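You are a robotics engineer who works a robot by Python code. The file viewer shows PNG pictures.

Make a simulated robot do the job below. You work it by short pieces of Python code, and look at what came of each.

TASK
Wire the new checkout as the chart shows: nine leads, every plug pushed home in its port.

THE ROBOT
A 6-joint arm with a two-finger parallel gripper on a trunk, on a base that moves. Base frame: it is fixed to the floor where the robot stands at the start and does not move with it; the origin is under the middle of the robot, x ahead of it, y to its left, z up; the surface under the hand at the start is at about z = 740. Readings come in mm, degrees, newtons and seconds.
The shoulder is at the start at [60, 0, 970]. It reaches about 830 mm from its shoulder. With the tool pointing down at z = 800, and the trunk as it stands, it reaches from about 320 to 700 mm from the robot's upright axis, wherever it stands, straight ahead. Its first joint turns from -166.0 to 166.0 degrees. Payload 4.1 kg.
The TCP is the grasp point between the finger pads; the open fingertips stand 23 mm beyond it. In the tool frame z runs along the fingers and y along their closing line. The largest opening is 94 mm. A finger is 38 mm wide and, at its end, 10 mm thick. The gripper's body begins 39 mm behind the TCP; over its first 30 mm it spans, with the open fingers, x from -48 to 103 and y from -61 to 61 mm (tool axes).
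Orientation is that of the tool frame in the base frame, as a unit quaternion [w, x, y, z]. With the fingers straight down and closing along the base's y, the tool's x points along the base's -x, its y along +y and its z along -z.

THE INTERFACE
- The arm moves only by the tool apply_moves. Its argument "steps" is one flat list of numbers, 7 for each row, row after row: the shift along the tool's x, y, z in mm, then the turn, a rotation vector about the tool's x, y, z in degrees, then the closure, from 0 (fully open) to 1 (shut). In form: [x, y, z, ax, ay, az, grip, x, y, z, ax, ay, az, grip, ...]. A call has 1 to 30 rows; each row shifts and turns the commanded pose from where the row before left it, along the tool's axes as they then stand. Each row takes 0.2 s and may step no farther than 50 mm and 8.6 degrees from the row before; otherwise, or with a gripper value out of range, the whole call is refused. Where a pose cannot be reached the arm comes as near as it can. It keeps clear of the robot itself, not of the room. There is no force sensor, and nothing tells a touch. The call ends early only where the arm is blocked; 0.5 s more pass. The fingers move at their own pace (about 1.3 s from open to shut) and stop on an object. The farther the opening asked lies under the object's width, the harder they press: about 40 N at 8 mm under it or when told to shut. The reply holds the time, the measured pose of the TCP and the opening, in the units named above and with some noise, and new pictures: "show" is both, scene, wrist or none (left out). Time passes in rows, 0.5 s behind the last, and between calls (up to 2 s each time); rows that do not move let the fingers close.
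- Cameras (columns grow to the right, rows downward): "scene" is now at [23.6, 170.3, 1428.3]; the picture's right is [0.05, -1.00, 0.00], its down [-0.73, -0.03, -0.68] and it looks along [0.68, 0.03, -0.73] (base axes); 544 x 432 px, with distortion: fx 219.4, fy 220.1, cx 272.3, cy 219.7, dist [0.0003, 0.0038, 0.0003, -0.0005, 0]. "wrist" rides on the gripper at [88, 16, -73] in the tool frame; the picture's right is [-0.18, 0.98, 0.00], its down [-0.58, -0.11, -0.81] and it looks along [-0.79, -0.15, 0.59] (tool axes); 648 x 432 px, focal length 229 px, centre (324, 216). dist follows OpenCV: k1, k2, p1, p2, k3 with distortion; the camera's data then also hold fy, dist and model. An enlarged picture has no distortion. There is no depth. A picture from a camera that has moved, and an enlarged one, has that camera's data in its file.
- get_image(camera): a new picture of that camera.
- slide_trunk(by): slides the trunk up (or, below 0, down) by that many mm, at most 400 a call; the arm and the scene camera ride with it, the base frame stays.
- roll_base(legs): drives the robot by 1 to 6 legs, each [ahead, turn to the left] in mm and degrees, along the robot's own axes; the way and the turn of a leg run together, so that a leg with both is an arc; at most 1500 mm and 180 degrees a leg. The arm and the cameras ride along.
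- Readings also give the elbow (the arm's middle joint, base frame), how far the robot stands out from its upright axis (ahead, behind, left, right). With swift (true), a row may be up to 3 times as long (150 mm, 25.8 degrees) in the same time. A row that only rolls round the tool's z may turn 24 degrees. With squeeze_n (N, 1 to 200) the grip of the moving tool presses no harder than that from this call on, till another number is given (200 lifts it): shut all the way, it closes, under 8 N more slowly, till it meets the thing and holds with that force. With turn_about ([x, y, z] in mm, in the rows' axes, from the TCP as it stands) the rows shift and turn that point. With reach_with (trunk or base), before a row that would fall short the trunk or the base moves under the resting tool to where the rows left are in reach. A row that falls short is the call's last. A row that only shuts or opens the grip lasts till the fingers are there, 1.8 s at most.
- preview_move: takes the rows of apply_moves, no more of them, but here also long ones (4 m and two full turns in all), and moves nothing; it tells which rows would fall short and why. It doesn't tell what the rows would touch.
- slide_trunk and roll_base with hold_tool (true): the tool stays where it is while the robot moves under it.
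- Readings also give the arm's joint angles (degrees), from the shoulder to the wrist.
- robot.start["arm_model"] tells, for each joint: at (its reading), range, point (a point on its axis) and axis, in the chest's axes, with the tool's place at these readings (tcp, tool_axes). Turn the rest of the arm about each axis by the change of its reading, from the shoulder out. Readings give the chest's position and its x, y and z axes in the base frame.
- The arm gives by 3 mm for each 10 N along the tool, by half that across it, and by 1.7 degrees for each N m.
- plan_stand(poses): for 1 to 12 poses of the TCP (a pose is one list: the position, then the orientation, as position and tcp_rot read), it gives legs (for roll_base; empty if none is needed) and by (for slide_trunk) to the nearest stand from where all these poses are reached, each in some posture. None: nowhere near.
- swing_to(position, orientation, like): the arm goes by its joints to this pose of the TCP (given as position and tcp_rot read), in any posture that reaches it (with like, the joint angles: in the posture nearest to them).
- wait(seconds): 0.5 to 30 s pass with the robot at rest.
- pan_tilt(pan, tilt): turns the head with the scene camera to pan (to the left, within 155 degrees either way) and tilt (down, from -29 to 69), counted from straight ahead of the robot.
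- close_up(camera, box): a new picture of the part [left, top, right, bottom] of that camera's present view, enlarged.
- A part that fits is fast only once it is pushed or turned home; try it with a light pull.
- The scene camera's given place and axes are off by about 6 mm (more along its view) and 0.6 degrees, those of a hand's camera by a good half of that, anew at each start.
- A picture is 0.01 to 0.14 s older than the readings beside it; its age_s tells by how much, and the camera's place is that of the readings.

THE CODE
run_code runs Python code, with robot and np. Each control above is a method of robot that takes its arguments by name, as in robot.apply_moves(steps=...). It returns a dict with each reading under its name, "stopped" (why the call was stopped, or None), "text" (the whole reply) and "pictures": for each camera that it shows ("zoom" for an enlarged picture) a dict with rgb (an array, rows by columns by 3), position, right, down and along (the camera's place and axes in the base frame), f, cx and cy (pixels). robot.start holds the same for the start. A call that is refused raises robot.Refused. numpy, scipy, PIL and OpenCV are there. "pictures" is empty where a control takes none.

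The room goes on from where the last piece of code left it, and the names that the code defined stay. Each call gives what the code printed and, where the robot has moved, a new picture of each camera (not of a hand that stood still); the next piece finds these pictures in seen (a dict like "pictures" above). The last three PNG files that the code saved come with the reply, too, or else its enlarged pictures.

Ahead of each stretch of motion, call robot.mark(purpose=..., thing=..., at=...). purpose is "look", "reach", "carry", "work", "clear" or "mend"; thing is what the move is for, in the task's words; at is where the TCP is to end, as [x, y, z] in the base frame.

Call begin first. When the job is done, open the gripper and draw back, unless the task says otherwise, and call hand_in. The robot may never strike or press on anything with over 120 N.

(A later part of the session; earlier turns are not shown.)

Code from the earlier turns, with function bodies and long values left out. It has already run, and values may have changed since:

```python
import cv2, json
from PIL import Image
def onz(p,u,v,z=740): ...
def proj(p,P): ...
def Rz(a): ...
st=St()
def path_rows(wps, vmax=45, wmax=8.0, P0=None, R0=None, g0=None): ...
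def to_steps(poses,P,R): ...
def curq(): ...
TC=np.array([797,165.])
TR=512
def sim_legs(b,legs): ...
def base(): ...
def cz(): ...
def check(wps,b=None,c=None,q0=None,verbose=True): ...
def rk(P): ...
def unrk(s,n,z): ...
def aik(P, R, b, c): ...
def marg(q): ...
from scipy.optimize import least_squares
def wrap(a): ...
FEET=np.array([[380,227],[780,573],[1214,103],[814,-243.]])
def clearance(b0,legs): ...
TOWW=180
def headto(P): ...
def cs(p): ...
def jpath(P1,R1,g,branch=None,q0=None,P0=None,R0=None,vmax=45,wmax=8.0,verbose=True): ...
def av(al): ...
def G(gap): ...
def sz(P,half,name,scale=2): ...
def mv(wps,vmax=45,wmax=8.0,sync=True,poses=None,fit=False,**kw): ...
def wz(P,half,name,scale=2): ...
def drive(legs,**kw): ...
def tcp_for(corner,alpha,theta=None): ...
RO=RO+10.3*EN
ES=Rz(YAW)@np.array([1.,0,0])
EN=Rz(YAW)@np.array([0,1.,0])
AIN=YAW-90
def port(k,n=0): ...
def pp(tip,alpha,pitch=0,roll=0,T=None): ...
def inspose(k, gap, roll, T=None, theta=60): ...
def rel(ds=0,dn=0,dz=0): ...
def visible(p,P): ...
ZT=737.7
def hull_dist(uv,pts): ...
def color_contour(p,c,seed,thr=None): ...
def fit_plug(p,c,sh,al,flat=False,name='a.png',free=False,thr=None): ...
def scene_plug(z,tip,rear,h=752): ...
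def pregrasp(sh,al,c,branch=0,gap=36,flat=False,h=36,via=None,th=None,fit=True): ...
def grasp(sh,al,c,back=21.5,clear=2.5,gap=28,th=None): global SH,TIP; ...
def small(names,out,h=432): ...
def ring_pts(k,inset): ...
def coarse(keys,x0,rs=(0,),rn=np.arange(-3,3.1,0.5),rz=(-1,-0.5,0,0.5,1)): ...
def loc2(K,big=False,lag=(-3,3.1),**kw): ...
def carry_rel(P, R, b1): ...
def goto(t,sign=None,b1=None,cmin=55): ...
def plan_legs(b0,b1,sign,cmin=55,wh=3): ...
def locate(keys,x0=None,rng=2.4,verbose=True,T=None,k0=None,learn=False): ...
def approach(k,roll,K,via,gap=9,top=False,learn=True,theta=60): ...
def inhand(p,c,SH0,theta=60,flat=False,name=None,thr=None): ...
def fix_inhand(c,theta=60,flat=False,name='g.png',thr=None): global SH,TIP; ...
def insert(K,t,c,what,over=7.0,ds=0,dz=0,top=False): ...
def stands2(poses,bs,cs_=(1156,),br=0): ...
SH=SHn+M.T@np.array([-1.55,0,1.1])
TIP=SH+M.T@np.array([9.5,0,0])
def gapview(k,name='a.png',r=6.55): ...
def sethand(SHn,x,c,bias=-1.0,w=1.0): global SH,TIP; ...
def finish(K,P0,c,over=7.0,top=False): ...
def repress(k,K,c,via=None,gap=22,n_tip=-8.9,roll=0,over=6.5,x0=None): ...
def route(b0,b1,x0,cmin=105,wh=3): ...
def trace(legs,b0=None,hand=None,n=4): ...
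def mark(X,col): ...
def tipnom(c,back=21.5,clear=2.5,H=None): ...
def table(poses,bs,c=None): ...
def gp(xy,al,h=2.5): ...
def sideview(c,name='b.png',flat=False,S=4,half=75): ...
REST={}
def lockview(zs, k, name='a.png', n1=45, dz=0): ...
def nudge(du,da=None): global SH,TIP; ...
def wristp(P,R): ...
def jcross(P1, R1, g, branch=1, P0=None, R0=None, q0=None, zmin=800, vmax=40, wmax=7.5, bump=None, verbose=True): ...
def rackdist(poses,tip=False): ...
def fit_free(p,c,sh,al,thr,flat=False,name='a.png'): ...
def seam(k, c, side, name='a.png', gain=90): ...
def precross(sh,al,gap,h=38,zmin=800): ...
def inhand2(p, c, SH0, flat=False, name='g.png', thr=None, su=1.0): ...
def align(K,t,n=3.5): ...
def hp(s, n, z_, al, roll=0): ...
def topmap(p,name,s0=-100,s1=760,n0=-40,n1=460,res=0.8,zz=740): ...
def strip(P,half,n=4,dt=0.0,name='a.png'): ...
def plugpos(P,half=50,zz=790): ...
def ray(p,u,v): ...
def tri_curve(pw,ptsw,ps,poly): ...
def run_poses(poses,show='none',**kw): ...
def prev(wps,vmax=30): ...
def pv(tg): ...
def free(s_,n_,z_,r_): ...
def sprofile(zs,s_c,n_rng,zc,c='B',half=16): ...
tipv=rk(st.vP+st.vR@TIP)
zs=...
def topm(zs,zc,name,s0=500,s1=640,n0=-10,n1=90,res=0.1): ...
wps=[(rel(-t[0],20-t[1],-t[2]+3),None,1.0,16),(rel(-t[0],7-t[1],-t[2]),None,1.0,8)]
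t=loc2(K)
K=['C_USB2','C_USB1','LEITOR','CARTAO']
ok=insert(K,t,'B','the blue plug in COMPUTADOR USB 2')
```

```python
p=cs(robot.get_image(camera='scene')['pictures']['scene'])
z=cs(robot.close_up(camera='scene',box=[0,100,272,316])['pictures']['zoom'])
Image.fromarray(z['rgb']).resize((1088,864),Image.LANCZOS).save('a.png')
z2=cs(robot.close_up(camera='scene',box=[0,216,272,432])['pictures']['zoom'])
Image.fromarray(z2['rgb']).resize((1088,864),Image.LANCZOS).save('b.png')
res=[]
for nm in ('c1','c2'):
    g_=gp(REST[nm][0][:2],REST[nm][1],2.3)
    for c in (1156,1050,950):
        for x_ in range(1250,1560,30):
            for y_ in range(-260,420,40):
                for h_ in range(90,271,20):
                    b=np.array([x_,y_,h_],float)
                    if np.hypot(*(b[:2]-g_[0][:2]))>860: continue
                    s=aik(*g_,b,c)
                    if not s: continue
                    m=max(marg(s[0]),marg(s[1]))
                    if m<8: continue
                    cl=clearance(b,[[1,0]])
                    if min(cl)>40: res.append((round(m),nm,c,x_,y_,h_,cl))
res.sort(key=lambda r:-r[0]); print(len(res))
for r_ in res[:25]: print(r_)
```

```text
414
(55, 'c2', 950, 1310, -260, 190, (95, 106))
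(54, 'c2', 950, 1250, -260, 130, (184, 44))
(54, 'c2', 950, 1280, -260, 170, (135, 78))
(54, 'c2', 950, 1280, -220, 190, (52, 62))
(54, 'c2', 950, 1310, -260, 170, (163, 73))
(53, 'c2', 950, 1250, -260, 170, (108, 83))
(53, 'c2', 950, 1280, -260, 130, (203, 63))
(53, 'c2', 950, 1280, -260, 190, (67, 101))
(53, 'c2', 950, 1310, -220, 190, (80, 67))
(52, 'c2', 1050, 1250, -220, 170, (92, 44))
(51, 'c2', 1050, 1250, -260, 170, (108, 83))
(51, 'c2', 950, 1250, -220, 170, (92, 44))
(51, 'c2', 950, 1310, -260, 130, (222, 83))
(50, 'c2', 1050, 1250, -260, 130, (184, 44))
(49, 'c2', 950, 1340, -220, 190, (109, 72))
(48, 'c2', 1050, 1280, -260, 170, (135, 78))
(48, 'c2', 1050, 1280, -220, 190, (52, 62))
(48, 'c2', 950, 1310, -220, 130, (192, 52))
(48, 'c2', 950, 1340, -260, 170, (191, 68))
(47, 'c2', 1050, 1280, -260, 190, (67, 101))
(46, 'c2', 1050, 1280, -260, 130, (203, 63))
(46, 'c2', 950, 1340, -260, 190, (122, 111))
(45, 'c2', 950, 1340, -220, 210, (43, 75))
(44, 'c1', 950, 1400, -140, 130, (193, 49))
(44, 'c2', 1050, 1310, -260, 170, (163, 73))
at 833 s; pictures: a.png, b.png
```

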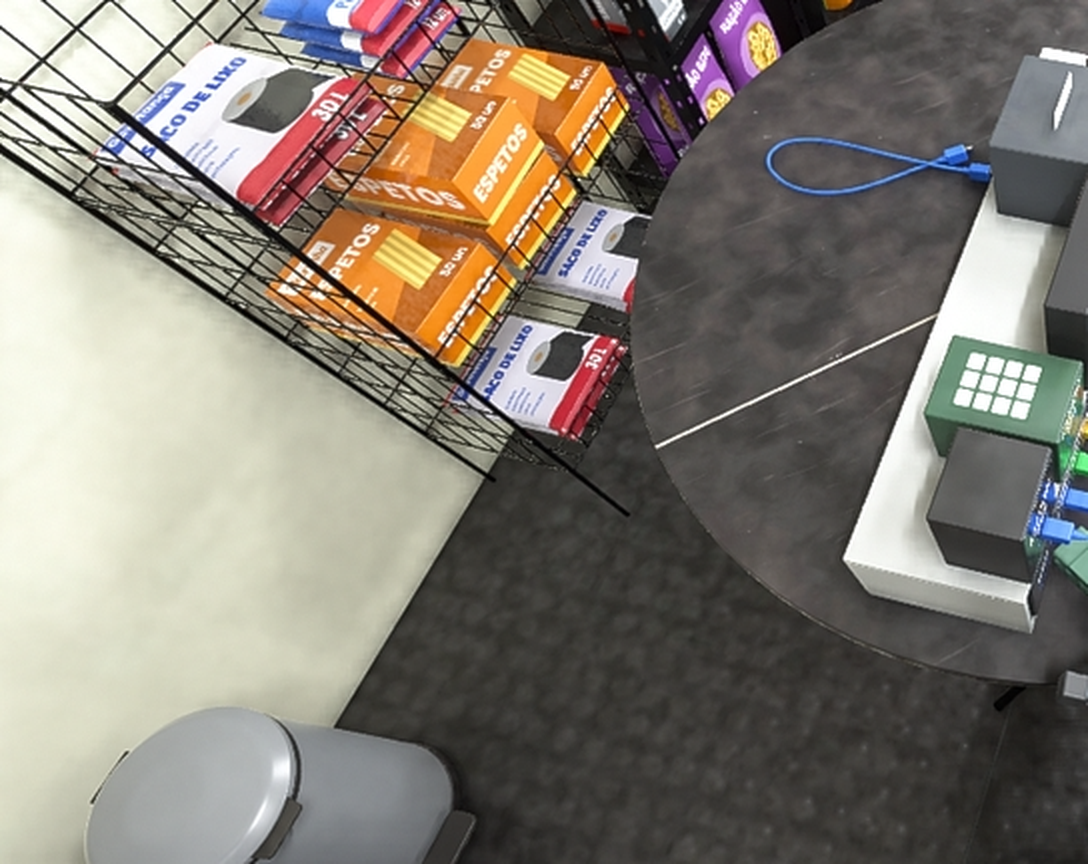

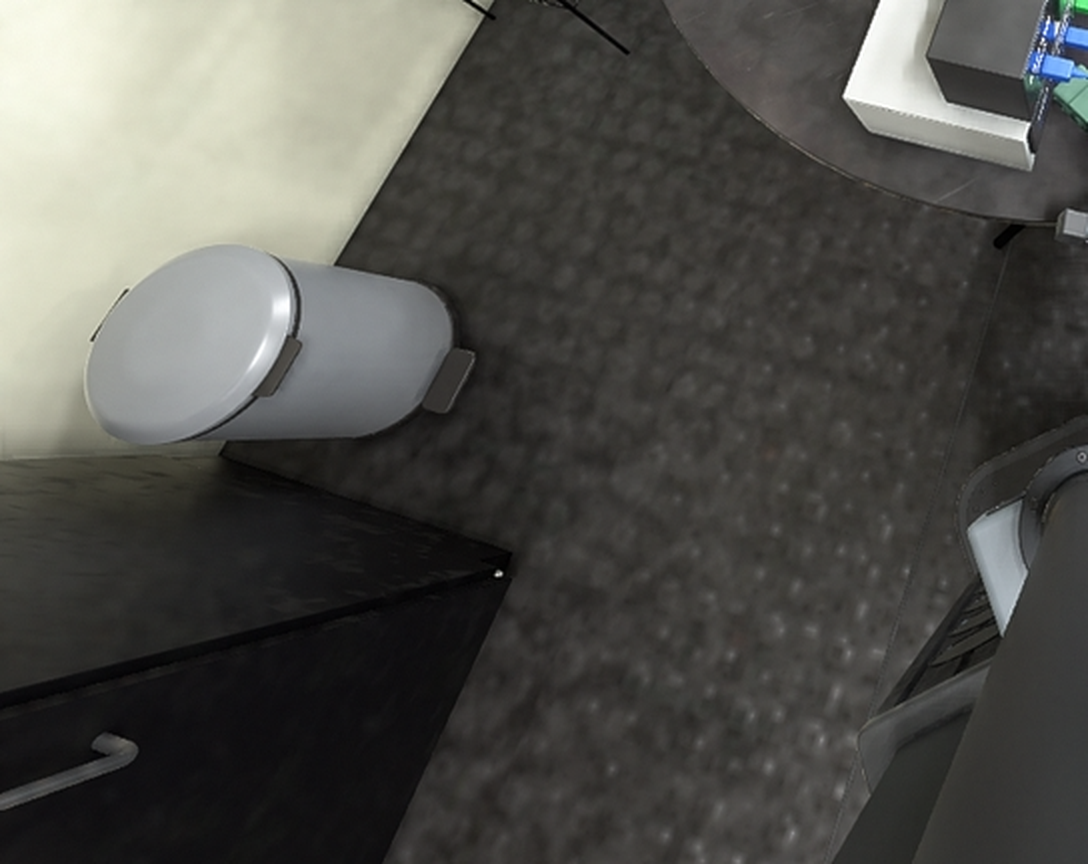

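```python
print('basket leg',onz(z,628/2,514/2,0),onz(z,494/2,480/2,0))
print('basket top front corner', [onz(z,115/2,104/2,h).round() for h in (800,900,1000)])
print('pedal',onz(z2,474/2,355/2,30),onz(z2,446/2,412/2,30))
print('bin base',onz(z2,455/2,330/2,0),onz(z2,420/2,280/2,0),onz(z2,370/2,435/2,0))
print('cab',onz(z2,511/2,553/2,0),onz(z2,385/2,860/2,0),onz(z2,222/2,455/2,0))
print('wall',onz(z2,340/2,258/2,0),onz(z2,490/2,22/2,0))
print('table foot',onz(z2,997/2,243/2,0))
```

```text
basket leg [1001.11 -684.17    0.  ] [ 983.37 -972.83    0.  ]
basket top front corner [array([  853., -1009.,   800.]), array([ 931., -841.,  900.]), array([1010., -673., 1000.])]
pedal [1572.03 -693.84   30.  ] [1660.08 -697.42   30.  ]
bin base [1543.21 -763.75   -0.  ] [1478.83 -862.97   -0.  ] [1718.64 -821.36   -0.  ]
cab [1828.3  -521.71    0.  ] [2199.43 -525.85    0.  ] [ 1790.77 -1039.8      0.  ]
wall [ 1471.19 -1019.21     0.  ] [1000.04 -972.4     0.  ]
table foot [1226.03  105.31    0.  ]
at 833 s; pictures: none, as the robot has not moved
```

```python
OBS=np.array([[1010,-640],[1010,-700],[1570,-690],[1660,-690],[1540,-760],[1810,-490],[1900,-490],[2000,-490],[2100,-490],[2030,687],[2040,560],[2060,800]],float)
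def obsclear(b0,legs,n=20):
    b=np.array(b0,float); c=1e9
    for s,t in legs:
        for i in range(n):
            b=sim_legs(b,[[s/n,t/n]]); R2=Rz(b[2])[:2,:2]
            f=np.abs((OBS-b[:2])@R2)-[256,268]; c=min(c,np.min(np.linalg.norm(np.maximum(f,0),axis=1)))
    return round(c)
g2=gp(REST['c2'][0][:2],REST['c2'][1],2.3); g1=gp(REST['c1'][0][:2],REST['c1'][1],2.3)
res=[]
for c in (1156,1080,1000):
    for x_ in range(1300,1520,25):
        for y_ in range(-330,0,30):
            for h_ in range(60,131,10):
                b=np.array([x_,y_,h_],float); cl=clearance(b,[[1,0]]); oc=obsclear(b,[[1,0]],1)
                if min(cl)<50 or oc<60: continue
                m=[]
                for g_ in (g2,g1):
                    s=aik(*g_,b,c); m.append((round(marg(s[0])),round(marg(s[1]))) if s else (-99,-99))
                res.append((c,x_,y_,h_,m,cl,oc))
for c in (1156,1080,1000):
    for i,nm in enumerate(('c2','c1')):
        rr=sorted([r for r in res if r[0]==c and r[4][i][0]>=14],key=lambda r:-(r[1]+0.5*r[2]-1.5*abs(r[3]-85)))
        print(c,nm,len(rr)); [print('   ',r_) for r_ in rr[:4]]
```

```text
1156 c2 11
    (1156, 1300, -210, 110, [(19, 19), (33, 19)], (113, 67), 160)
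    (1156, 1300, -240, 110, [(17, 17), (33, 19)], (138, 95), 143)
    (1156, 1300, -210, 120, [(22, 22), (34, 17)], (147, 57), 198)
    (1156, 1300, -270, 110, [(15, 15), (32, 19)], (163, 123), 131)
1156 c1 89
    (1156, 1375, -180, 110, [(-99, -99), (19, 19)], (137, 64), 188)
    (1156, 1375, -210, 110, [(-99, -99), (19, 19)], (159, 92), 163)
    (1156, 1375, -180, 120, [(-99, -99), (22, 22)], (171, 69), 231)
    (1156, 1350, -240, 90, [(-99, -99), (16, 16)], (99, 86), 162)
1080 c2 43
    (1080, 1325, -210, 100, [(18, 18), (23, 23)], (94, 71), 163)
    (1080, 1325, -240, 100, [(17, 17), (27, 27)], (118, 100), 140)
    (1080, 1325, -210, 110, [(25, 25), (34, 27)], (128, 75), 180)
    (1080, 1350, -210, 130, [(20, 20), (41, 29)], (210, 70), 254)
1080 c1 132
    (1080, 1400, -180, 100, [(-99, -99), (18, 18)], (120, 54), 147)
    (1080, 1425, -150, 130, [(-99, -99), (20, 20)], (219, 72), 252)
    (1080, 1400, -210, 100, [(-99, -99), (18, 18)], (142, 84), 127)
    (1080, 1400, -180, 110, [(-99, -99), (25, 25)], (154, 73), 177)
1000 c2 70
    (1000, 1350, -210, 100, [(17, 17), (23, 23)], (109, 75), 169)
    (1000, 1350, -180, 110, [(25, 25), (31, 31)], (120, 55), 202)
    (1000, 1375, -180, 130, [(20, 20), (41, 40)], (204, 63), 261)
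    (1000, 1325, -210, 90, [(14, 14), (13, 13)], (60, 56), 181)
1000 c1 164
    (1000, 1450, -120, 130, [(-99, -99), (17, 17)], (218, 66), 259)
    (1000, 1425, -180, 100, [(-99, -99), (17, 17)], (138, 58), 130)
    (1000, 1425, -150, 110, [(-99, -99), (24, 24)], (151, 53), 196)
    (1000, 1450, -150, 130, [(-99, -99), (19, 19)], (237, 89), 236)
at 833 s; pictures: none, as the robot has not moved
```

```python
def route2(b0,b1,x0,cmin=70,wh=3,verbose=True):
    tow=np.array([[x,y] for x in np.linspace(-256,-80,4) for y in (-TOWW,0,TOWW)]); PT=np.vstack([FEET,OBS])
    def cost(x):
        b=np.array(b0,float); pen=[]
        for s,t in x.reshape(-1,2):
            for i in range(10):
                b=sim_legs(b,[[s/10,t/10]]); R2=Rz(b[2])[:2,:2]
                c1=np.min(np.linalg.norm(tow@R2.T+b[:2]-TC,axis=1))-TR
                ff=np.abs((PT-b[:2])@R2)-[256,268]; d=np.linalg.norm(np.maximum(ff,0),axis=1)+np.minimum(ff.max(1),0)
                pen+= [max(0,cmin-c1),max(0,cmin-d.min())]
        return np.r_[3*(b[:2]-b1[:2]),3*wh*wrap(b[2]-b1[2]),pen,0.02*(x-np.ravel(x0))*np.tile([1,8],len(x0))]
    x=least_squares(cost,np.ravel(x0).astype(float)).x
    legs=[[round(float(a)),round(float(b),1)] for a,b in x.reshape(-1,2)]
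    if verbose: print('legs',legs,'end',sim_legs(b0,legs),'clear',clearance(b0,legs),obsclear(b0,legs))
    return legs
for b1 in ((1300,-235,118),(1310,-250,115),(1330,-225,112)):
    table([g2],[b1],1156); table([g2],[b1],1080)
    route2(base(),np.array(b1,float),[[-250,-75],[-350,0],[-250,60]])
    route2(base(),np.array(b1,float),[[-300,-80],[-550,70]])
for b1 in ((1300,-250,185),(1320,-250,195),(1330,-260,205)):
    table([g2],[b1],1156); table([g2],[b1],1080)
    route2(base(),np.array(b1,float),[[0,140],[500,-20],[350,-50]])
```

```text
[1300 -235  118]   21/21   [-58.  97.  41. -72.  65. -47.]
[1300 -235  118]   36/36   [-58.  81.  59. -73.  64. -45.]
legs [[-520, -70.1], [-561, -9.9], [216, 73.4]] end [1300.08 -234.4   118.1 ] clear (66, 82) 57
legs [[-1190, -115.3], [250, 115.4]] end [1327.76 -245.25  124.8 ] clear (-15, 95) 10
[1310 -250  115]   11/11   [-60. 102.  30. -70.  66. -54.]
[1310 -250  115]   33/33   [-60.  84.  53. -72.  65. -49.]
legs [[-537, -66.9], [-565, -22.3], [207, 79.3]] end [1310.28 -249.16  114.8 ] clear (67, 104) 59
legs [[-1182, -114.8], [226, 110.2]] end [1333.58 -260.79  120.1 ] clear (-14, 119) 18
[1330 -225  112]    x      
[1330 -225  112]   22/22   [-65.  90.  41. -68.  69. -55.]
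legs [[-481, -66.7], [-566, -14.0], [202, 68.1]] end [1330.5  -225.25  112.1 ] clear (67, 92) 57
legs [[-1174, -114.2], [255, 107.8]] end [1353.42 -235.44  118.3 ] clear (-12, 108) 24
[1300 -250  185]   25/25   [ 17.  92.  52. -81.  59. -42.]
[1300 -250  185]   40/33   [ 17.  78.  67. -81.  59. -41.]
legs [[32, 134.6], [474, 6.8], [391, -81.1]] end [1299.4 -250.   185. ] clear (71, 68) 44
[1320 -250  195]   20/20   [ 28.  98.  39. -77.  60. -50.]
[1320 -250  195]   36/36   [ 28.  82.  58. -78.  59. -47.]
legs [[31, 134.5], [445, 6.9], [395, -71.1]] end [1319.79 -250.43  195.  ] clear (73, 69) 44
[1330 -260  205]    2/2    [ 39. 107.  20. -73.  61. -61.]
[1330 -260  205]   31/31   [ 39.  86.  49. -77.  59. -53.]
legs [[31, 134.4], [409, 7.0], [422, -61.2]] end [1331.39 -260.35  204.9 ] clear (66, 70) 44
at 833 s; pictures: none, as the robot has not moved
```

```python
Tf=tipnom('B',22,1.5,12.5)
poses=[hp(280,300,1280,AIN-60),hp(430,340,1230,AIN-30),inspose('C_USB1',35,-90),inspose('C_USB1',-16,-90),gp(unrk(280,300,0)[:2],AIN-85),gp(unrk(280,300,0)[:2],AIN-60),gp(unrk(280,300,0)[:2],AIN-35),inspose('CARTAO',10,0,Tf),inspose('CARTAO',10,-90),inspose('C_USB1',10,0,Tf)]
print('                  land      lay      U1-35     U1-home    g-85      g-60      g-35    CART top  CART-90   U1 top')
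table(poses,[base(),(1670,450,122),(1600,620,140),(1550,700,150),(1500,760,160),(1500,800,170),(1450,760,195),(1405,825,190),(1450,850,180),(1500,850,180),(1550,780,170),(1600,700,160)],1156)
```

```text
land      lay      U1-35     U1-home    g-85      g-60      g-35    CART top  CART-90   U1 top
[1636.  482.  125.]   22/22     47/47     14/14     14/16     -8/-3     25/25      x        37/25     26/29     33/0    [-48.  47.  41.  42.  45. 129.]
[1670  450  122]    x        44/44     19/19     20/20      1/4       x         x        38/31     31/32     35/5    
[1600  620  140]   24/22     45/45     -3/15     -9/12      0/-1     17/6      26/26     36/24      5/28     28/0    [-46.  33.  64.  38.  30. 135.]
[1550  700  150]   15/14     33/33    -11/12     -8/8      10/0       0/-3     34/15     35/20     -7/24     24/0    [-45.  24.  78.  30.  21. 145.]
[1500  760  160]    7/-2     25/25      0/10      2/8      19/0     -10/-7     30/3      36/16    -13/24     15/-1   [-42.  17.  88.  14.  15. 165.]
[1500  800  170]   -5/-13    25/25      2/18      4/16     25/2     -15/-7     26/3      34/19    -11/31     14/0    [-36.  19.  86.   2.  15. 178.]
[1450  760  195]    7/7      14/14      8/16      8/24     15/-7     -8/-7     29/-4     29/5      -9/25      8/-7   [ -5.   6. 102.  25.  13. 153.]
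[1405  825  190]    7/7      11/11     17/23     17/23     29/-5     -9/-7     15/-7     20/5       1/33     -1/-5   [ -23.    4.  105.  -25.   12. -153.]
[1450  850  180]   10/7      16/16     11/19     12/19     33/2      -7/-6     15/-2     29/15     -2/33      5/0    [ -33.   14.   92.  -23.   15. -154.]
[1500  850  180]    3/-5     19/19      4/26      6/23     32/8     -11/-6     22/4      30/24     -8/39     14/4    [ -30.   22.   81.  -10.   17. -168.]
[1550  780  170]    7/-2     30/30     -6/26     -3/24     21/6      -8/-5     33/13     35/25    -13/38     23/4    [-31.  26.  75.  14.  19. 165.]
[1600  700  160]   21/12     40/40    -12/22    -15/25     10/3       6/2      28/27     40/27     -1/37     34/4    [-32.  33.  64.  29.  26. 147.]
at 833 s; pictures: none, as the robot has not moved
```

```python
bU=base().copy()
bP=np.array([1305,-250,187.])
Pt,Rt=carry_rel(*tcp_for(np.array([790,-90,1070.]),91),bP)
zt=st.R[:,2].copy(); P0=rel(0,-1.2,0); gg=G(22)
w_=[(P0,None,1.0),(P0,None,gg),(P0-40*zt,None,gg,14),pp(unrk(628,36,800),AIN,0,-90)+(gg,20),pp(unrk(630,34,905),AIN,0,-85)+(gg,30),pp(unrk(560,60,990),AIN+10,0,-55)+(gg,40)]
ps=path_rows(w_)
q0=min(aik(ps[-1][0],ps[-1][1],base(),cz()),key=lambda q:np.abs(q-curq()).sum())
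ps2=jpath(Pt,Rt,G(28),branch=0,q0=q0,P0=ps[-1][0],R0=ps[-1][1])
print(len(ps),len(ps2),rackdist(ps[5:]),rackdist(ps2),[rk(p_).round() for p_,_,_ in ps2[::3]])
r=robot.preview_move(steps=to_steps(ps,st.P,st.R)); print(r['text'])
allp=ps[::2]+ps2[::2]+[ps2[-1]]
r=robot.preview_move(steps=to_steps(allp[:30],st.P,st.R)); print(len(allp),r['text'])
check(w_)
```

```text
q [-60.52  40.43 122.2  108.09  67.05 -41.54] -> [  7.46  30.48 104.72 -68.75  68.26 -49.32] rows 21 marg 42 minz 976
15 21 42 111 [array([ 575.,  127., 1001.]), array([600., 217., 991.]), array([634., 325., 979.]), array([675., 438., 976.]), array([721., 546., 987.]), array([ 773.,  647., 1015.]), array([ 832.,  740., 1059.])]
every row is in reach
20 every row is in reach
margin 13 err 0.1 maxjump 16 minJ5 67 [-60.52  40.44 122.2  108.07  67.04 -41.53]
at 833 s; pictures: scene, wrist
```

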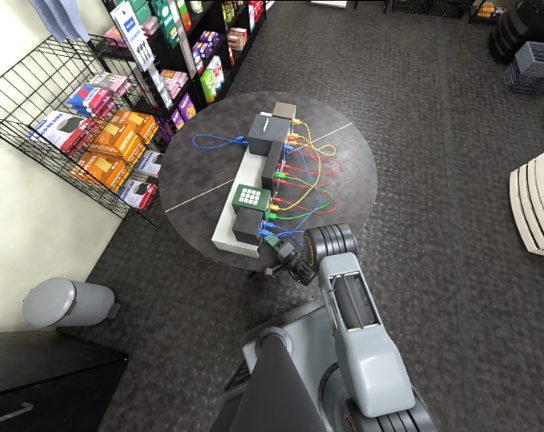

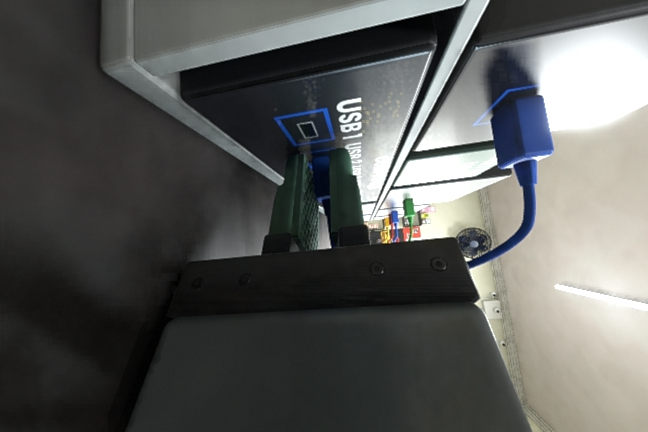

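```python
robot.mark(purpose='clear', thing='the blue plug in COMPUTADOR USB 2', at=[float(v) for v in w_[-1][0]])
mv(w_[:4],sync=False)
wz(port('C_USB2',15),60,'b.png',1)
z=sz(unrk(570,100,790),40,'a.png',2)
```

```text
t 835.4 P [1261.12  306.02  800.  ] err [-0.29  4.36  2.87] [ 0.31 -0.13 -0.11] gap 21.8 J [ -71.7   85.9  110.4  139.   102.1 -100.7]
at 835 s; pictures: scene, wrist, b.png, a.png
```

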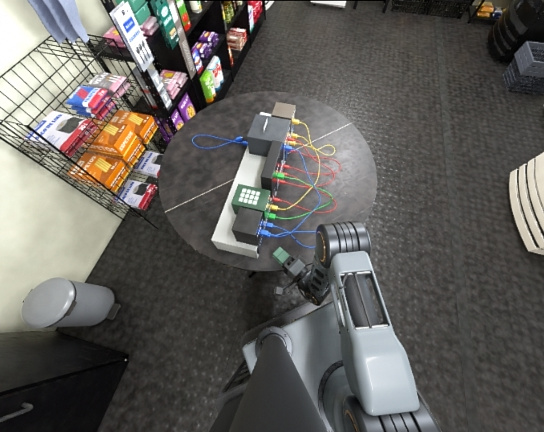

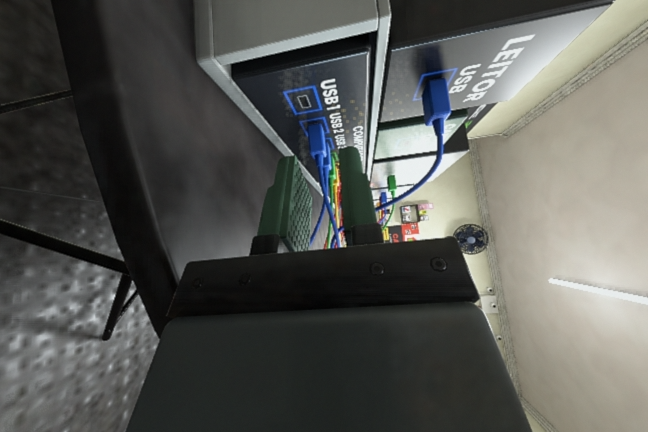

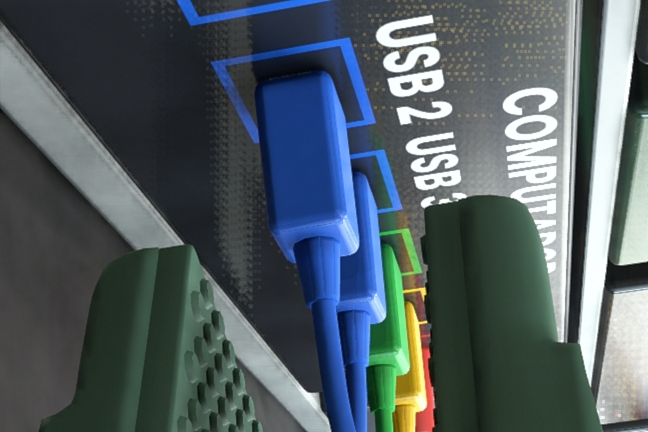

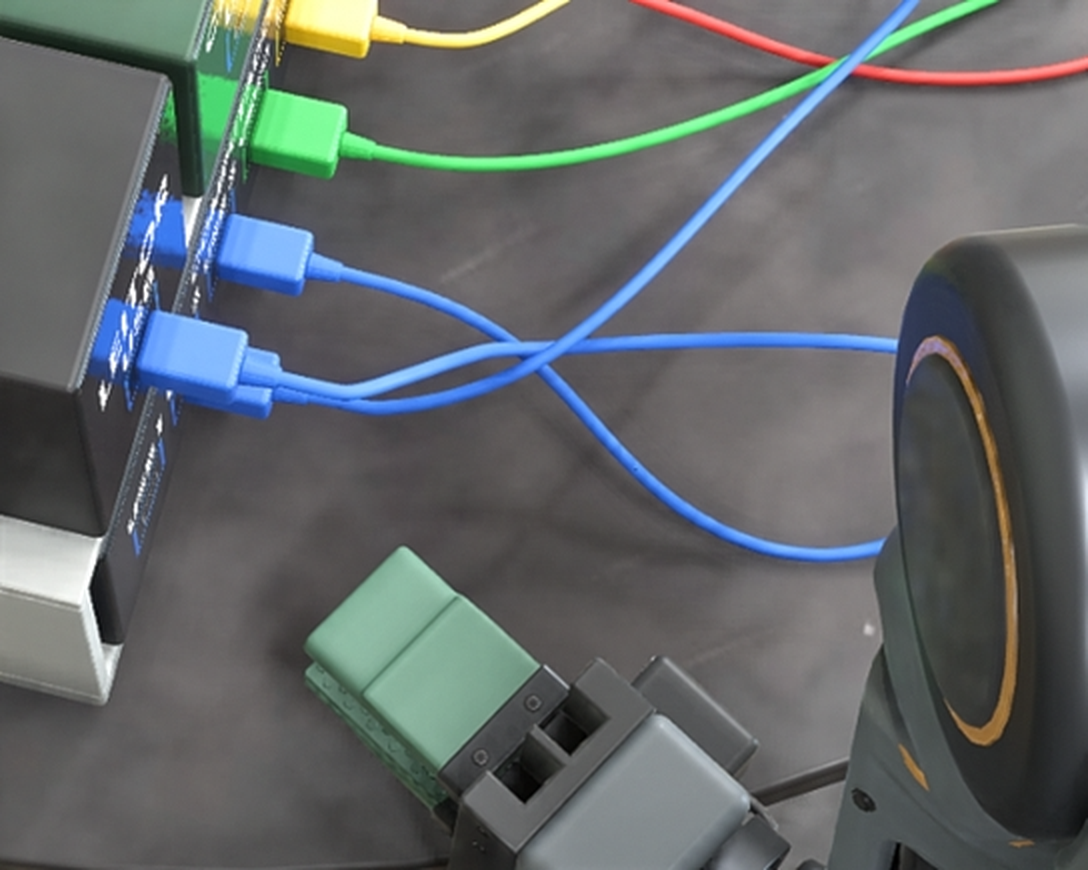

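```python
robot.mark(purpose='reach', thing='first plug of the last blue USB lead', at=[float(v) for v in g2[0]])
ps=path_rows(w_[4:])
ps2=jpath(Pt,Rt,G(28),branch=0,q0=q0,P0=ps[-1][0],R0=ps[-1][1])
r=mv([],poses=ps+ps2,fit=False)
assert 'out of reach' not in r['text']
OBS=np.array([[1010,-640],[1010,-700],[1570,-690],[1660,-690],[1540,-760],[1810,-490],[1900,-490],[2000,-490],[2100,-490],[2030,680],[2060,800]],float)
legs=route2(base(),bP,[[0,135],[470,5],[390,-78]],cmin=72)
hl=Rz(base()[2]).T[:2,:2]@(st.P[:2]-base()[:2]); print(hl, st.P, st.last['elbow'])
trace(legs,hand=hl,n=3)
```

```text
q [-60.52  40.43 122.2  108.09  67.05 -41.54] -> [  7.35  30.66 104.78 -68.84  68.18 -49.07] rows 21 marg 42 minz 976
t 842.7 P [1528.83 1006.85 1097.95] err [1.36 2.02 7.81] [-0.   -0.17 -0.24] gap 27.7 J [  7.6  30.4 103.6 -68.3  68.9 -50.5]
legs [[6, 134.5], [473, 5.0], [397, -77.2]] end [1304.23 -249.37  186.9 ] clear (85, 82) 73
[ 492.98 -210.37] [1528.83 1006.85 1097.95] [1517.9, 698.4, 1404.5]
[1634.  483.  169.] corners x 1333.0 1935.0 y 172.0 793.0 hand (array([1188.,  780.]), array([547., 547.]))
[1632.  482.  214.] corners x 1270.0 1995.0 y 117.0 848.0 hand (array([1106.,  379.]), array([490., 142.]))
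[1631.  481.  259.] corners x 1319.0 1943.0 y 179.0 783.0 hand (array([1331.,   36.]), array([ 735., -187.]))
[1603.  325.  261.] corners x 1298.0 1909.0 y 30.0 621.0 hand (array([1317., -127.]), array([ 730., -351.]))
[1580.  169.  262.] corners x 1281.0 1880.0 y -120.0 458.0 hand (array([1307., -292.]), array([ 731., -515.]))
[1562.   13.  264.] corners x 1269.0 1855.0 y -269.0 295.0 hand (array([1302., -456.]), array([ 736., -680.]))
[1520. -111.  238.] corners x 1157.0 1882.0 y -470.0 247.0 hand (array([1082., -421.]), array([ 514., -658.]))
[1428. -205.  213.] corners x 1068.0 1788.0 y -569.0 159.0 hand (array([ 899., -294.]), array([ 324., -542.]))
[1304. -249.  187.] corners x 1018.0 1591.0 y -546.0 47.0 hand (array([ 790., -100.]), array([ 203., -355.]))
at 843 s; pictures: scene, wrist
```

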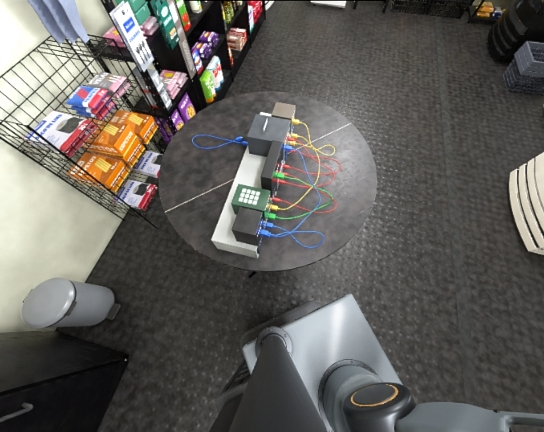

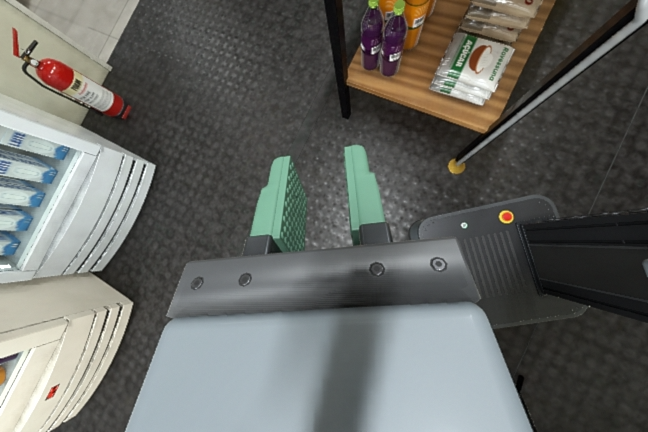

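```python
r=drive(legs[:2])
p=headto([950,-200,600])
Image.fromarray(p['rgb']).resize((1088,864),Image.LANCZOS).save('s.png')
p=cs(p)
z=sz(np.array([705,-20,745]),30,'a.png',2)
legs=route2(base(),bP,legs[2:],cmin=70)
```

```text
t 851.2 base [1579.2, 6.2, -93.6] pos [1331.5, -471.0, 1105.6] None []
refit n=1 [-0.12 -0.56 -0.35  0.04  0.1  -0.09]
legs [[410, -83.2]] end [1312.71 -257.31 -176.9 ] clear (105, 97) 118
at 854 s; pictures: scene, wrist, s.png, a.png
```

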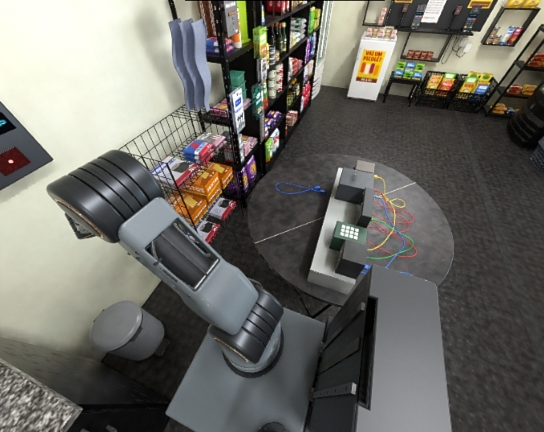

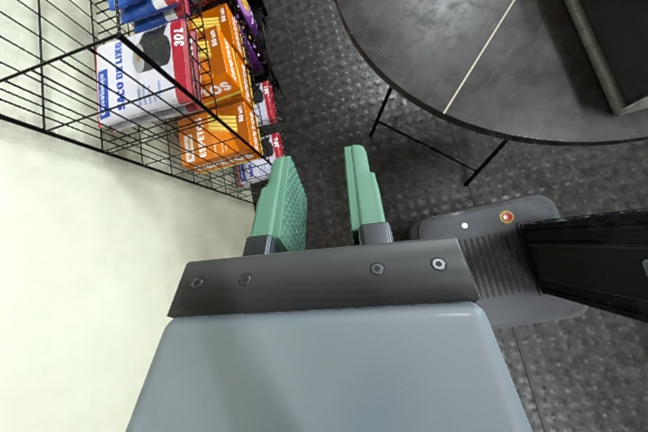

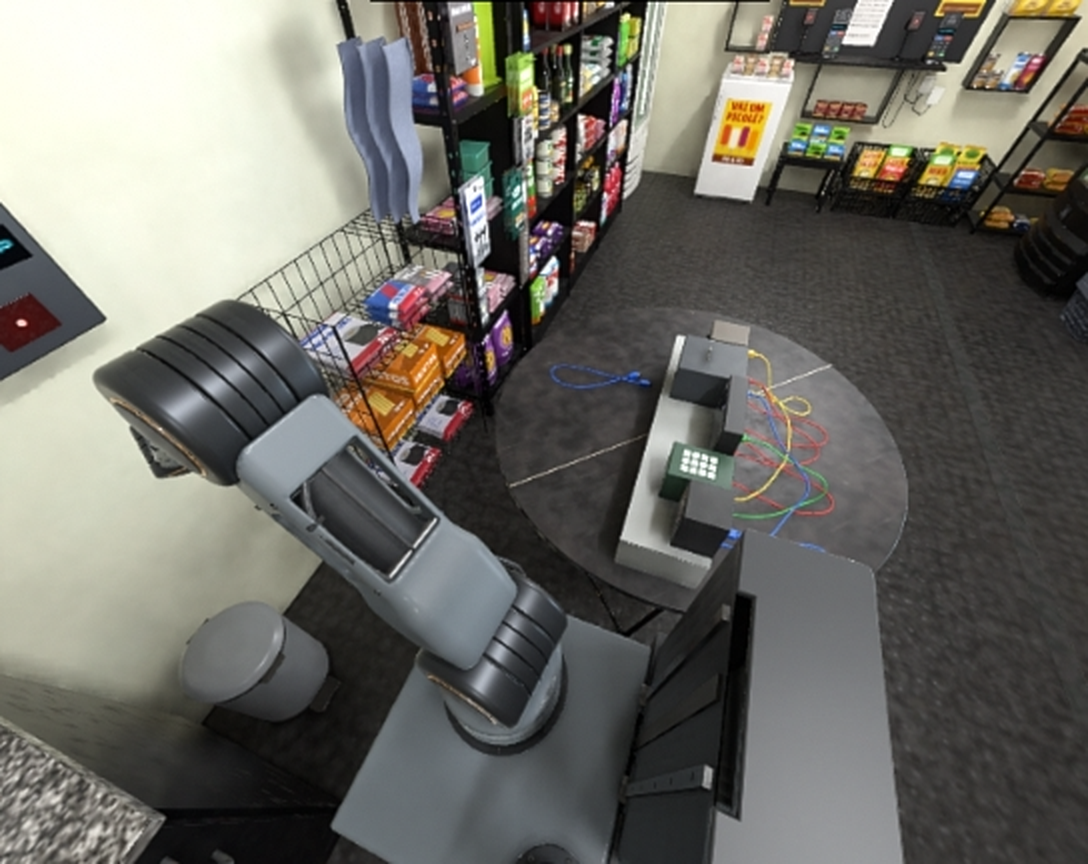

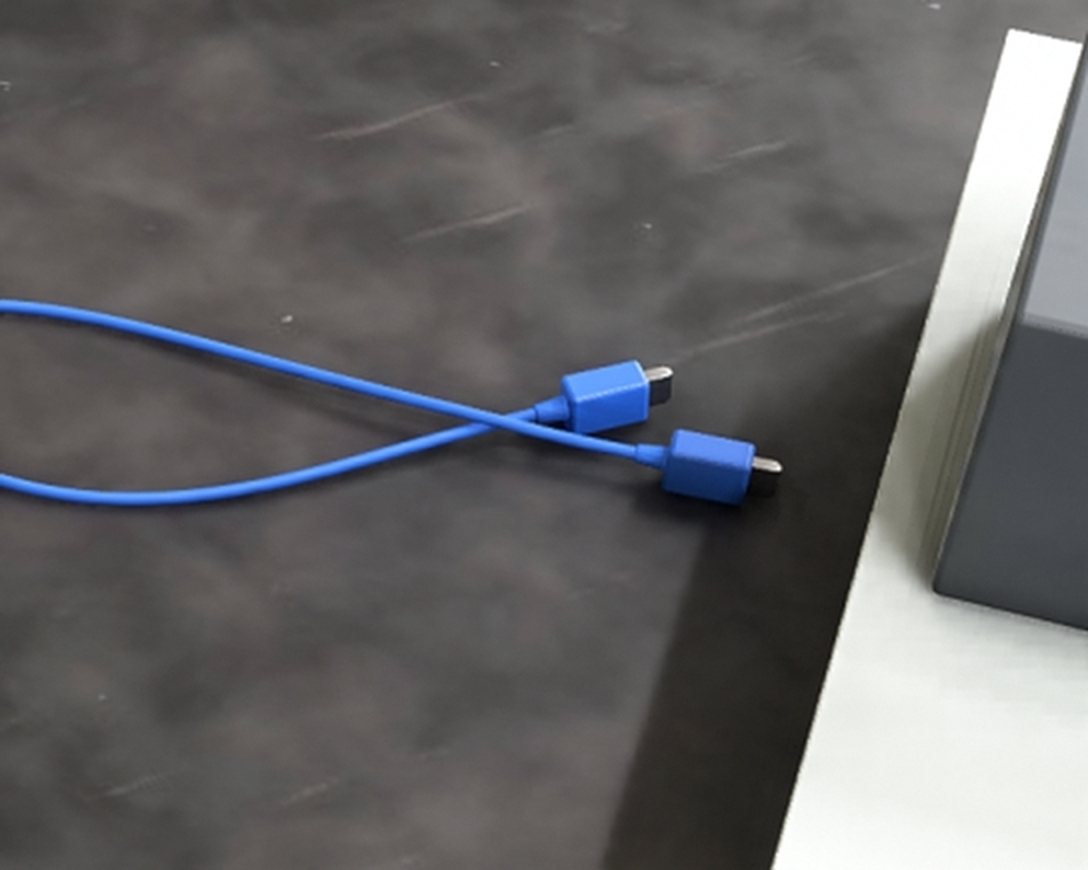

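```python
w=wz(np.array([1020,-60,100.]),110,'a.png',2)
for foot,px in (((465,185),(474,169)),((370,137),(379,122))):
    F=onz(st.W,*foot,0); d=F[:2]-TC; nrm=np.r_[-d[1],d[0],0]/np.linalg.norm(d)
    o,dd=ray(st.W,*px); X=o+dd*((F-o)@nrm)/(dd@nrm); print(F.round(),X.round(),np.linalg.norm(X[:2]-TC).round())
print([onz(st.W,u,v,h).round() for u,v in ((412,222),(545,197)) for h in (150,200,250)], base())
for b1 in ((1313,-257,183),(1300,-300,170),(1290,-310,165),(1310,-290,175),(1280,-330,160),(1330,-270,150),(1300,-300,140),(1310,-300,190),(1300,-320,200),(1300,-300,215)):
    R2=Rz(b1[2])[:2,:2]; cs_=np.array([[x,y] for x in(256,-256) for y in(268,-268)])@R2.T+b1[:2]
    a,b_=FEET[2],FEET[3]; u=(b_-a)/np.linalg.norm(b_-a); nn=np.array([-u[1],u[0]]); nn*=np.sign(nn@(a-TC))
    print('beyond feet line %.0f'%(-((cs_-a)@nn).min()),obsclear(np.array(b1,float),[[1,0]],1),end=' '); table([g2],[b1],1156)
```

```text
[1238.  116.    0.] [1191.  121.  117.] 396.0
[ 836. -249.    0.] [ 832. -207.  128.] 374.0
[array([1342., -218.,  150.]), array([1343., -230.,  200.]), array([1343., -241.,  250.]), array([1396.,  319.,  150.]), array([1394.,  283.,  200.]), array([1392.,  247.,  250.])] [1579.2    6.4  -93.7]
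beyond feet line 32 118 [1313 -257  183]   22/22   [ 15.  95.  45. -79.  59. -46.]
beyond feet line 7 105 [1300 -300  170]   24/24   [  6.  94.  48. -82.  57. -45.]
beyond feet line 0 117 [1290 -310  165]   25/25   [  1.  92.  51. -84.  56. -43.]
beyond feet line 10 107 [1310 -290  175]   22/22   [ 10.  96.  43. -80.  58. -48.]
beyond feet line -17 116 [1280 -330  160]   26/26   [ -2.  92.  53. -86.  55. -42.]
beyond feet line -28 163 [1330 -270  150]   12/12   [-20. 102.  31. -73.  63. -55.]
beyond feet line -66 179 [1300 -300  140]   22/22   [-27.  95.  45. -79.  59. -47.]
beyond feet line -6 99 [1310 -300  190]   19/19   [ 27.  98.  39. -80.  57. -51.]
beyond feet line -35 125 [1300 -320  200]   18/18   [ 41.  99.  36. -81.  55. -53.]
beyond feet line -68 176 [1300 -300  215]   14/14   [ 55. 101.  33. -79.  56. -56.]
at 854 s; pictures: a.png
```

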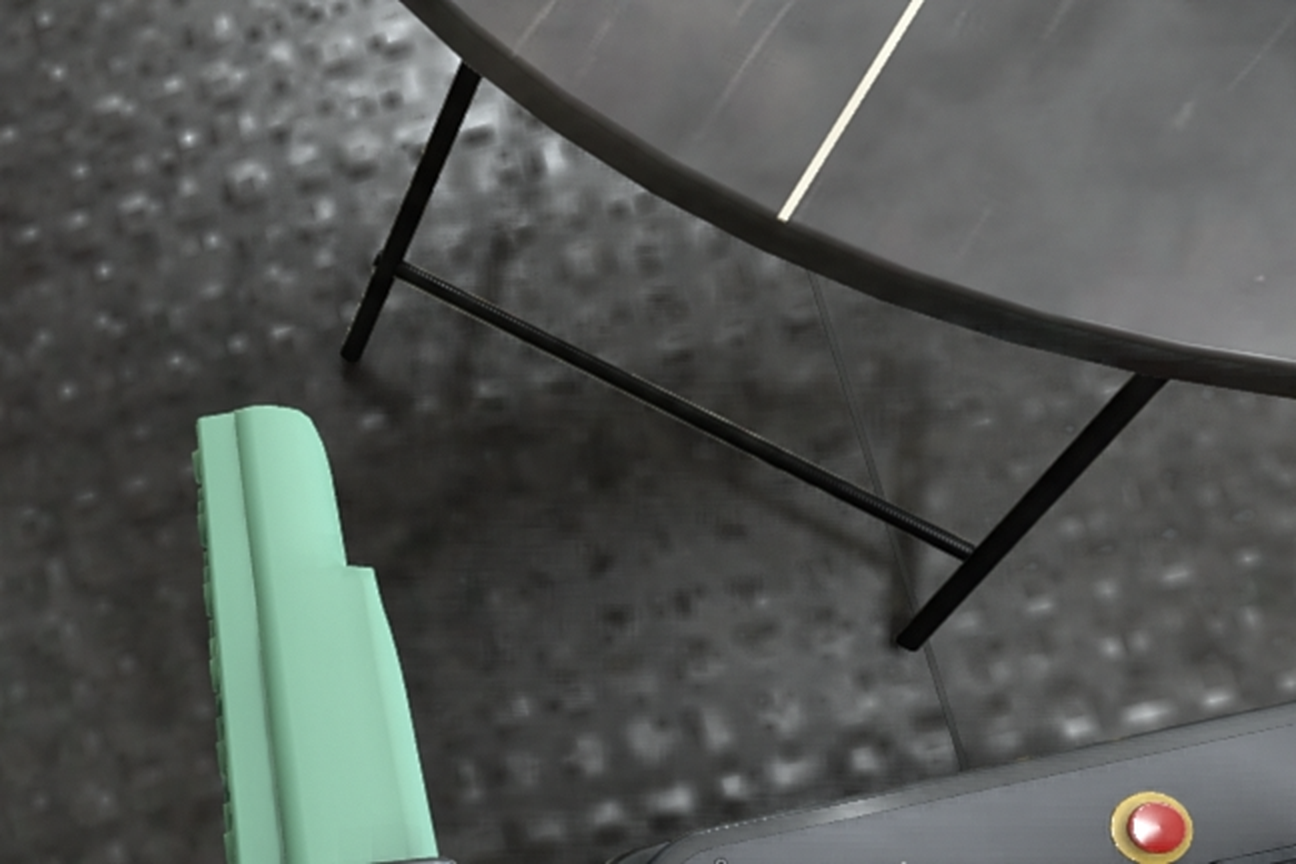

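```python
leg=[462,-74.5]
b1=sim_legs(base(),[leg]); print(b1,clearance(base(),[leg]),obsclear(base(),[leg])); table([g2],[b1],1156)
bb_=[sim_legs(base(),[[leg[0]*f,leg[1]*f]]) for f in np.linspace(0,1,11)]
print([round(-(((np.array([[256,-268]])@Rz(b_[2])[:2,:2].T+b_[:2])-a)@nn).min()) for b_ in bb_])
bP0=base().copy()
r=drive([leg])
p=headto([715,0,745])
z=sz(np.array([710,0,745]),30,'a.png',2)
table([g2],[base()])
```

```text
[1297.29 -318.47 -168.2 ] (103, 107) 91
[1297. -318. -168.]   21/21   [ 32.  97.  42. -83.  55. -49.]
[-306, -289, -268, -243, -216, -186, -153, -119, -85, -50, -15]
t 857.4 base [1297.9, -309.8, -168.6] pos [771.6, -198.4, 1104.4] None ['cut short: leg 1']
refit n=1 [ 0.19  0.05 -0.26  0.09  0.08  0.08]
[1298. -310. -169.]   22/22   [ 30.  95.  44. -83.  55. -48.]
at 859 s; pictures: scene, wrist, a.png
```

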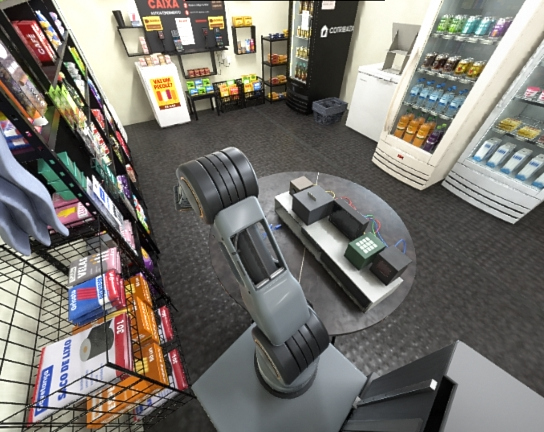

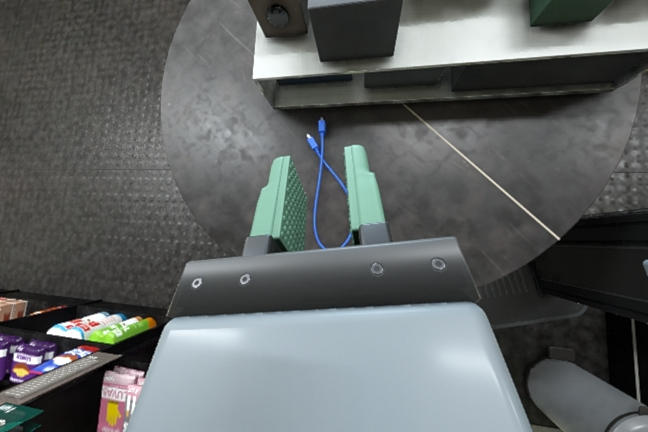

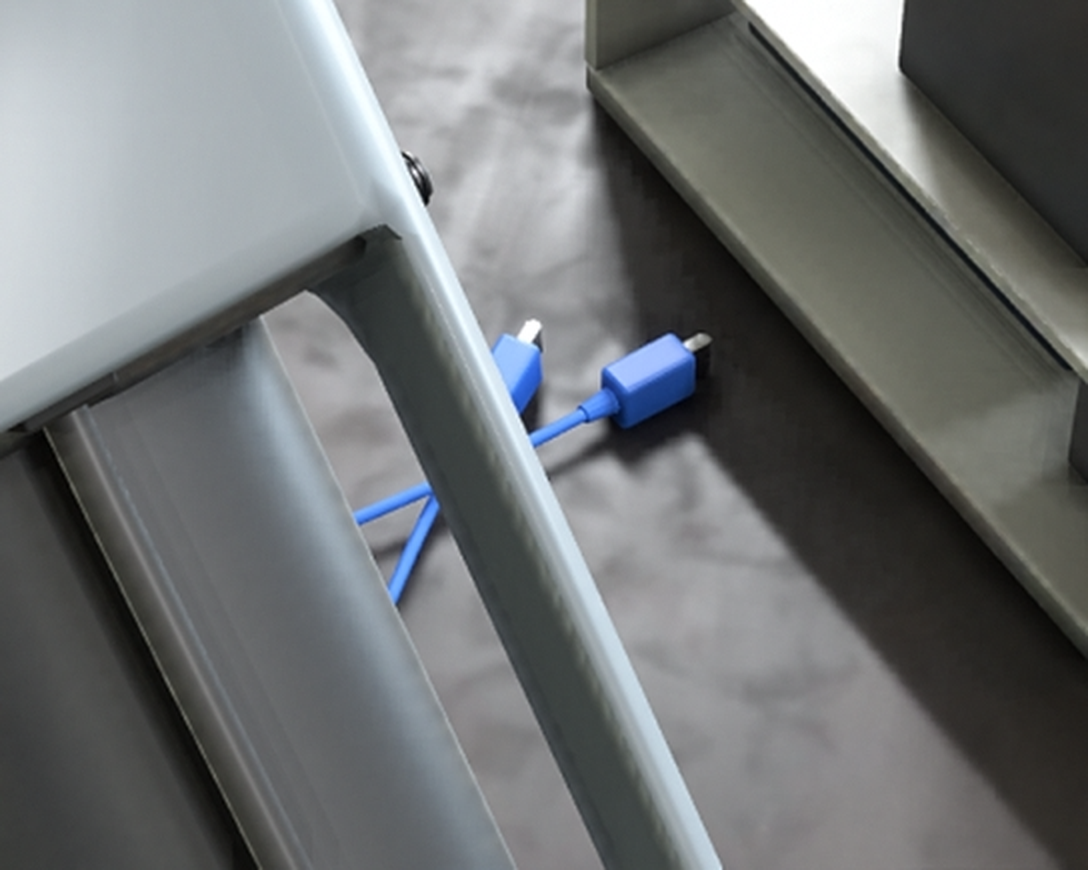

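```python
sh,al=scene_plug(z,(705,353),(612,398),746)
w=wz(np.r_[sh[:2],746],54,'w.png',1)
print(proj(w,np.r_[sh[:2],746]))
print(rackdist([gp(sh[:2],al,38)+(0,),gp(sh[:2],al,2.3)+(0,)]))
sh,al=pregrasp(sh,al,'B',branch=0,gap=28,flat=False)
print(sh,al)
```

```text
scene plug [708.63  45.33 746.  ] 88.1 len 32.4
[321.03 217.57]
32
q [  7.7  30.5 103.7 -68.4  68.8 -50.4] -> [ 30.07  83.66  54.32 -79.79  57.42 -49.53] rows 10 marg 34 minz 837
lowest on the way 810
t 861.6 P [707.54  12.93 801.65] err [-0.18  0.49  0.51] [ 0.16 -0.16 -0.03] gap 27.7 J [ 30.   90.3  46.9 -79.4  57.6 -50.5]
refit n=2 [ 0.06  0.48  0.38  0.09 -0.06 -0.  ]
plug shoulder [711.32  46.38] alpha 90.0 dW 0.39 dL -0.21 inliers 451
[711.32  46.38 745.98] 90.00051345772147
at 862 s; pictures: scene, wrist, w.png, a.png
```

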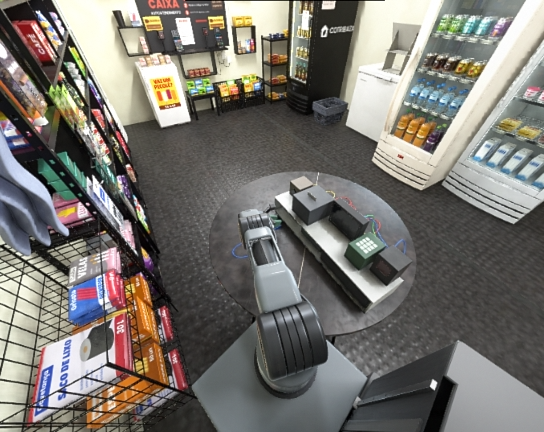

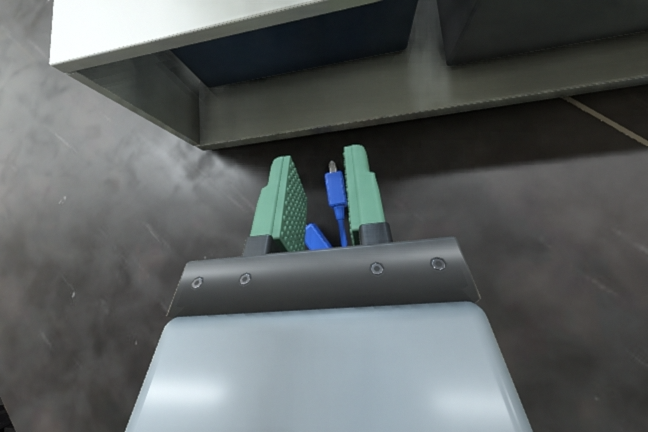

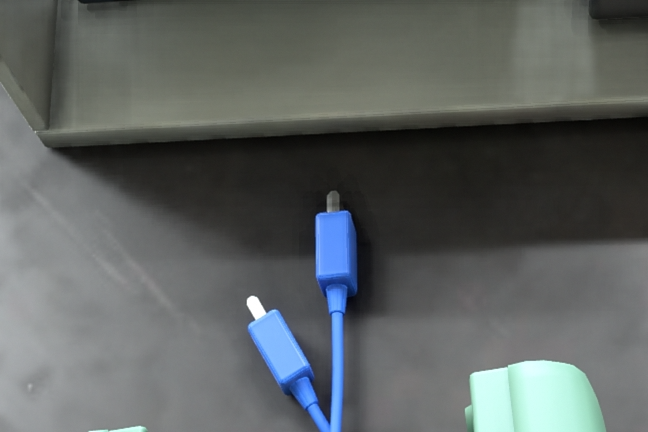

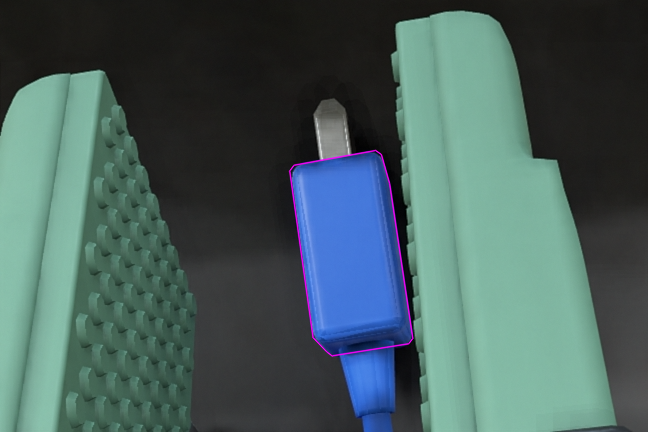

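```python
zt_=ZT+16.5
A=[onz(w,u,v,zt_) for u,v in ((317,213),(349,211),(277,309),(309,367),(248,326))]
print(np.round(A,1))
off=sh-(A[0]+A[1])/2; print(off)
for X in np.linspace(A[2],A[3],6):
    Y=X+off; d=Y[:2]-sh[:2]; print('lateral %.1f back %.1f underside at clear 2.3: %.1f'%(d[0],-d[1],2.3+(-d[1]-22.3)*np.tan(np.radians(30))))
```

```text
[[708.6  42.7 754.2]
 [720.3  42.3 754.2]
 [693.4   7.8 754.2]
 [704.9 -15.  754.2]
 [682.6   2.3 754.2]]
[-3.14  3.86 -8.23]
lateral -21.1 back 34.8 underside at clear 2.3: 9.5
lateral -18.8 back 39.3 underside at clear 2.3: 12.1
lateral -16.5 back 43.9 underside at clear 2.3: 14.7
lateral -14.2 back 48.4 underside at clear 2.3: 17.4
lateral -11.9 back 52.9 underside at clear 2.3: 20.0
lateral -9.6 back 57.5 underside at clear 2.3: 22.6
at 862 s; pictures: none, as the robot has not moved
```

```python
al2=al+18; shv=sh-19.5*av(al)+19.5*av(al2)
table([gp(shv[:2],al2)],[base()]); print(rackdist([gp(shv[:2],al2)+(0,)]))
grasp(shv,al2,'B',back=22.3,clear=2.3,gap=23)
SHn=SH.copy()
g_=wz(st.P+st.R@SHn,54,'g.png',1)
xx=inhand2(g_,'B',SHn,flat=False,thr=50)
print(SHn)
```

```text
[1298. -310. -169.]   30/25   [  33.   88.   62. -109.   45.  -33.]
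23
t 863.1 P [715.4   14.31 767.95] err [0.82 1.19 5.97] [ 0.01  0.64 -0.  ] gap 22.0 J [  33.2   86.4   63.4 -109.4   44.5  -32.6]
t 863.9 P [715.4   14.31 767.95] err [-2.82 -0.38  5.71] [-0.03  0.87  0.1 ] gap 11.8 J [  33.1   86.5   63.  -109.4   44.3  -32.6]
TIP [ 2.07  0.   47.55]
in hand: ahead 3.08 up -6.45 yaw -1.61 n 224
[-2.68 -0.   39.32]
at 864 s; pictures: scene, wrist, g.png
```

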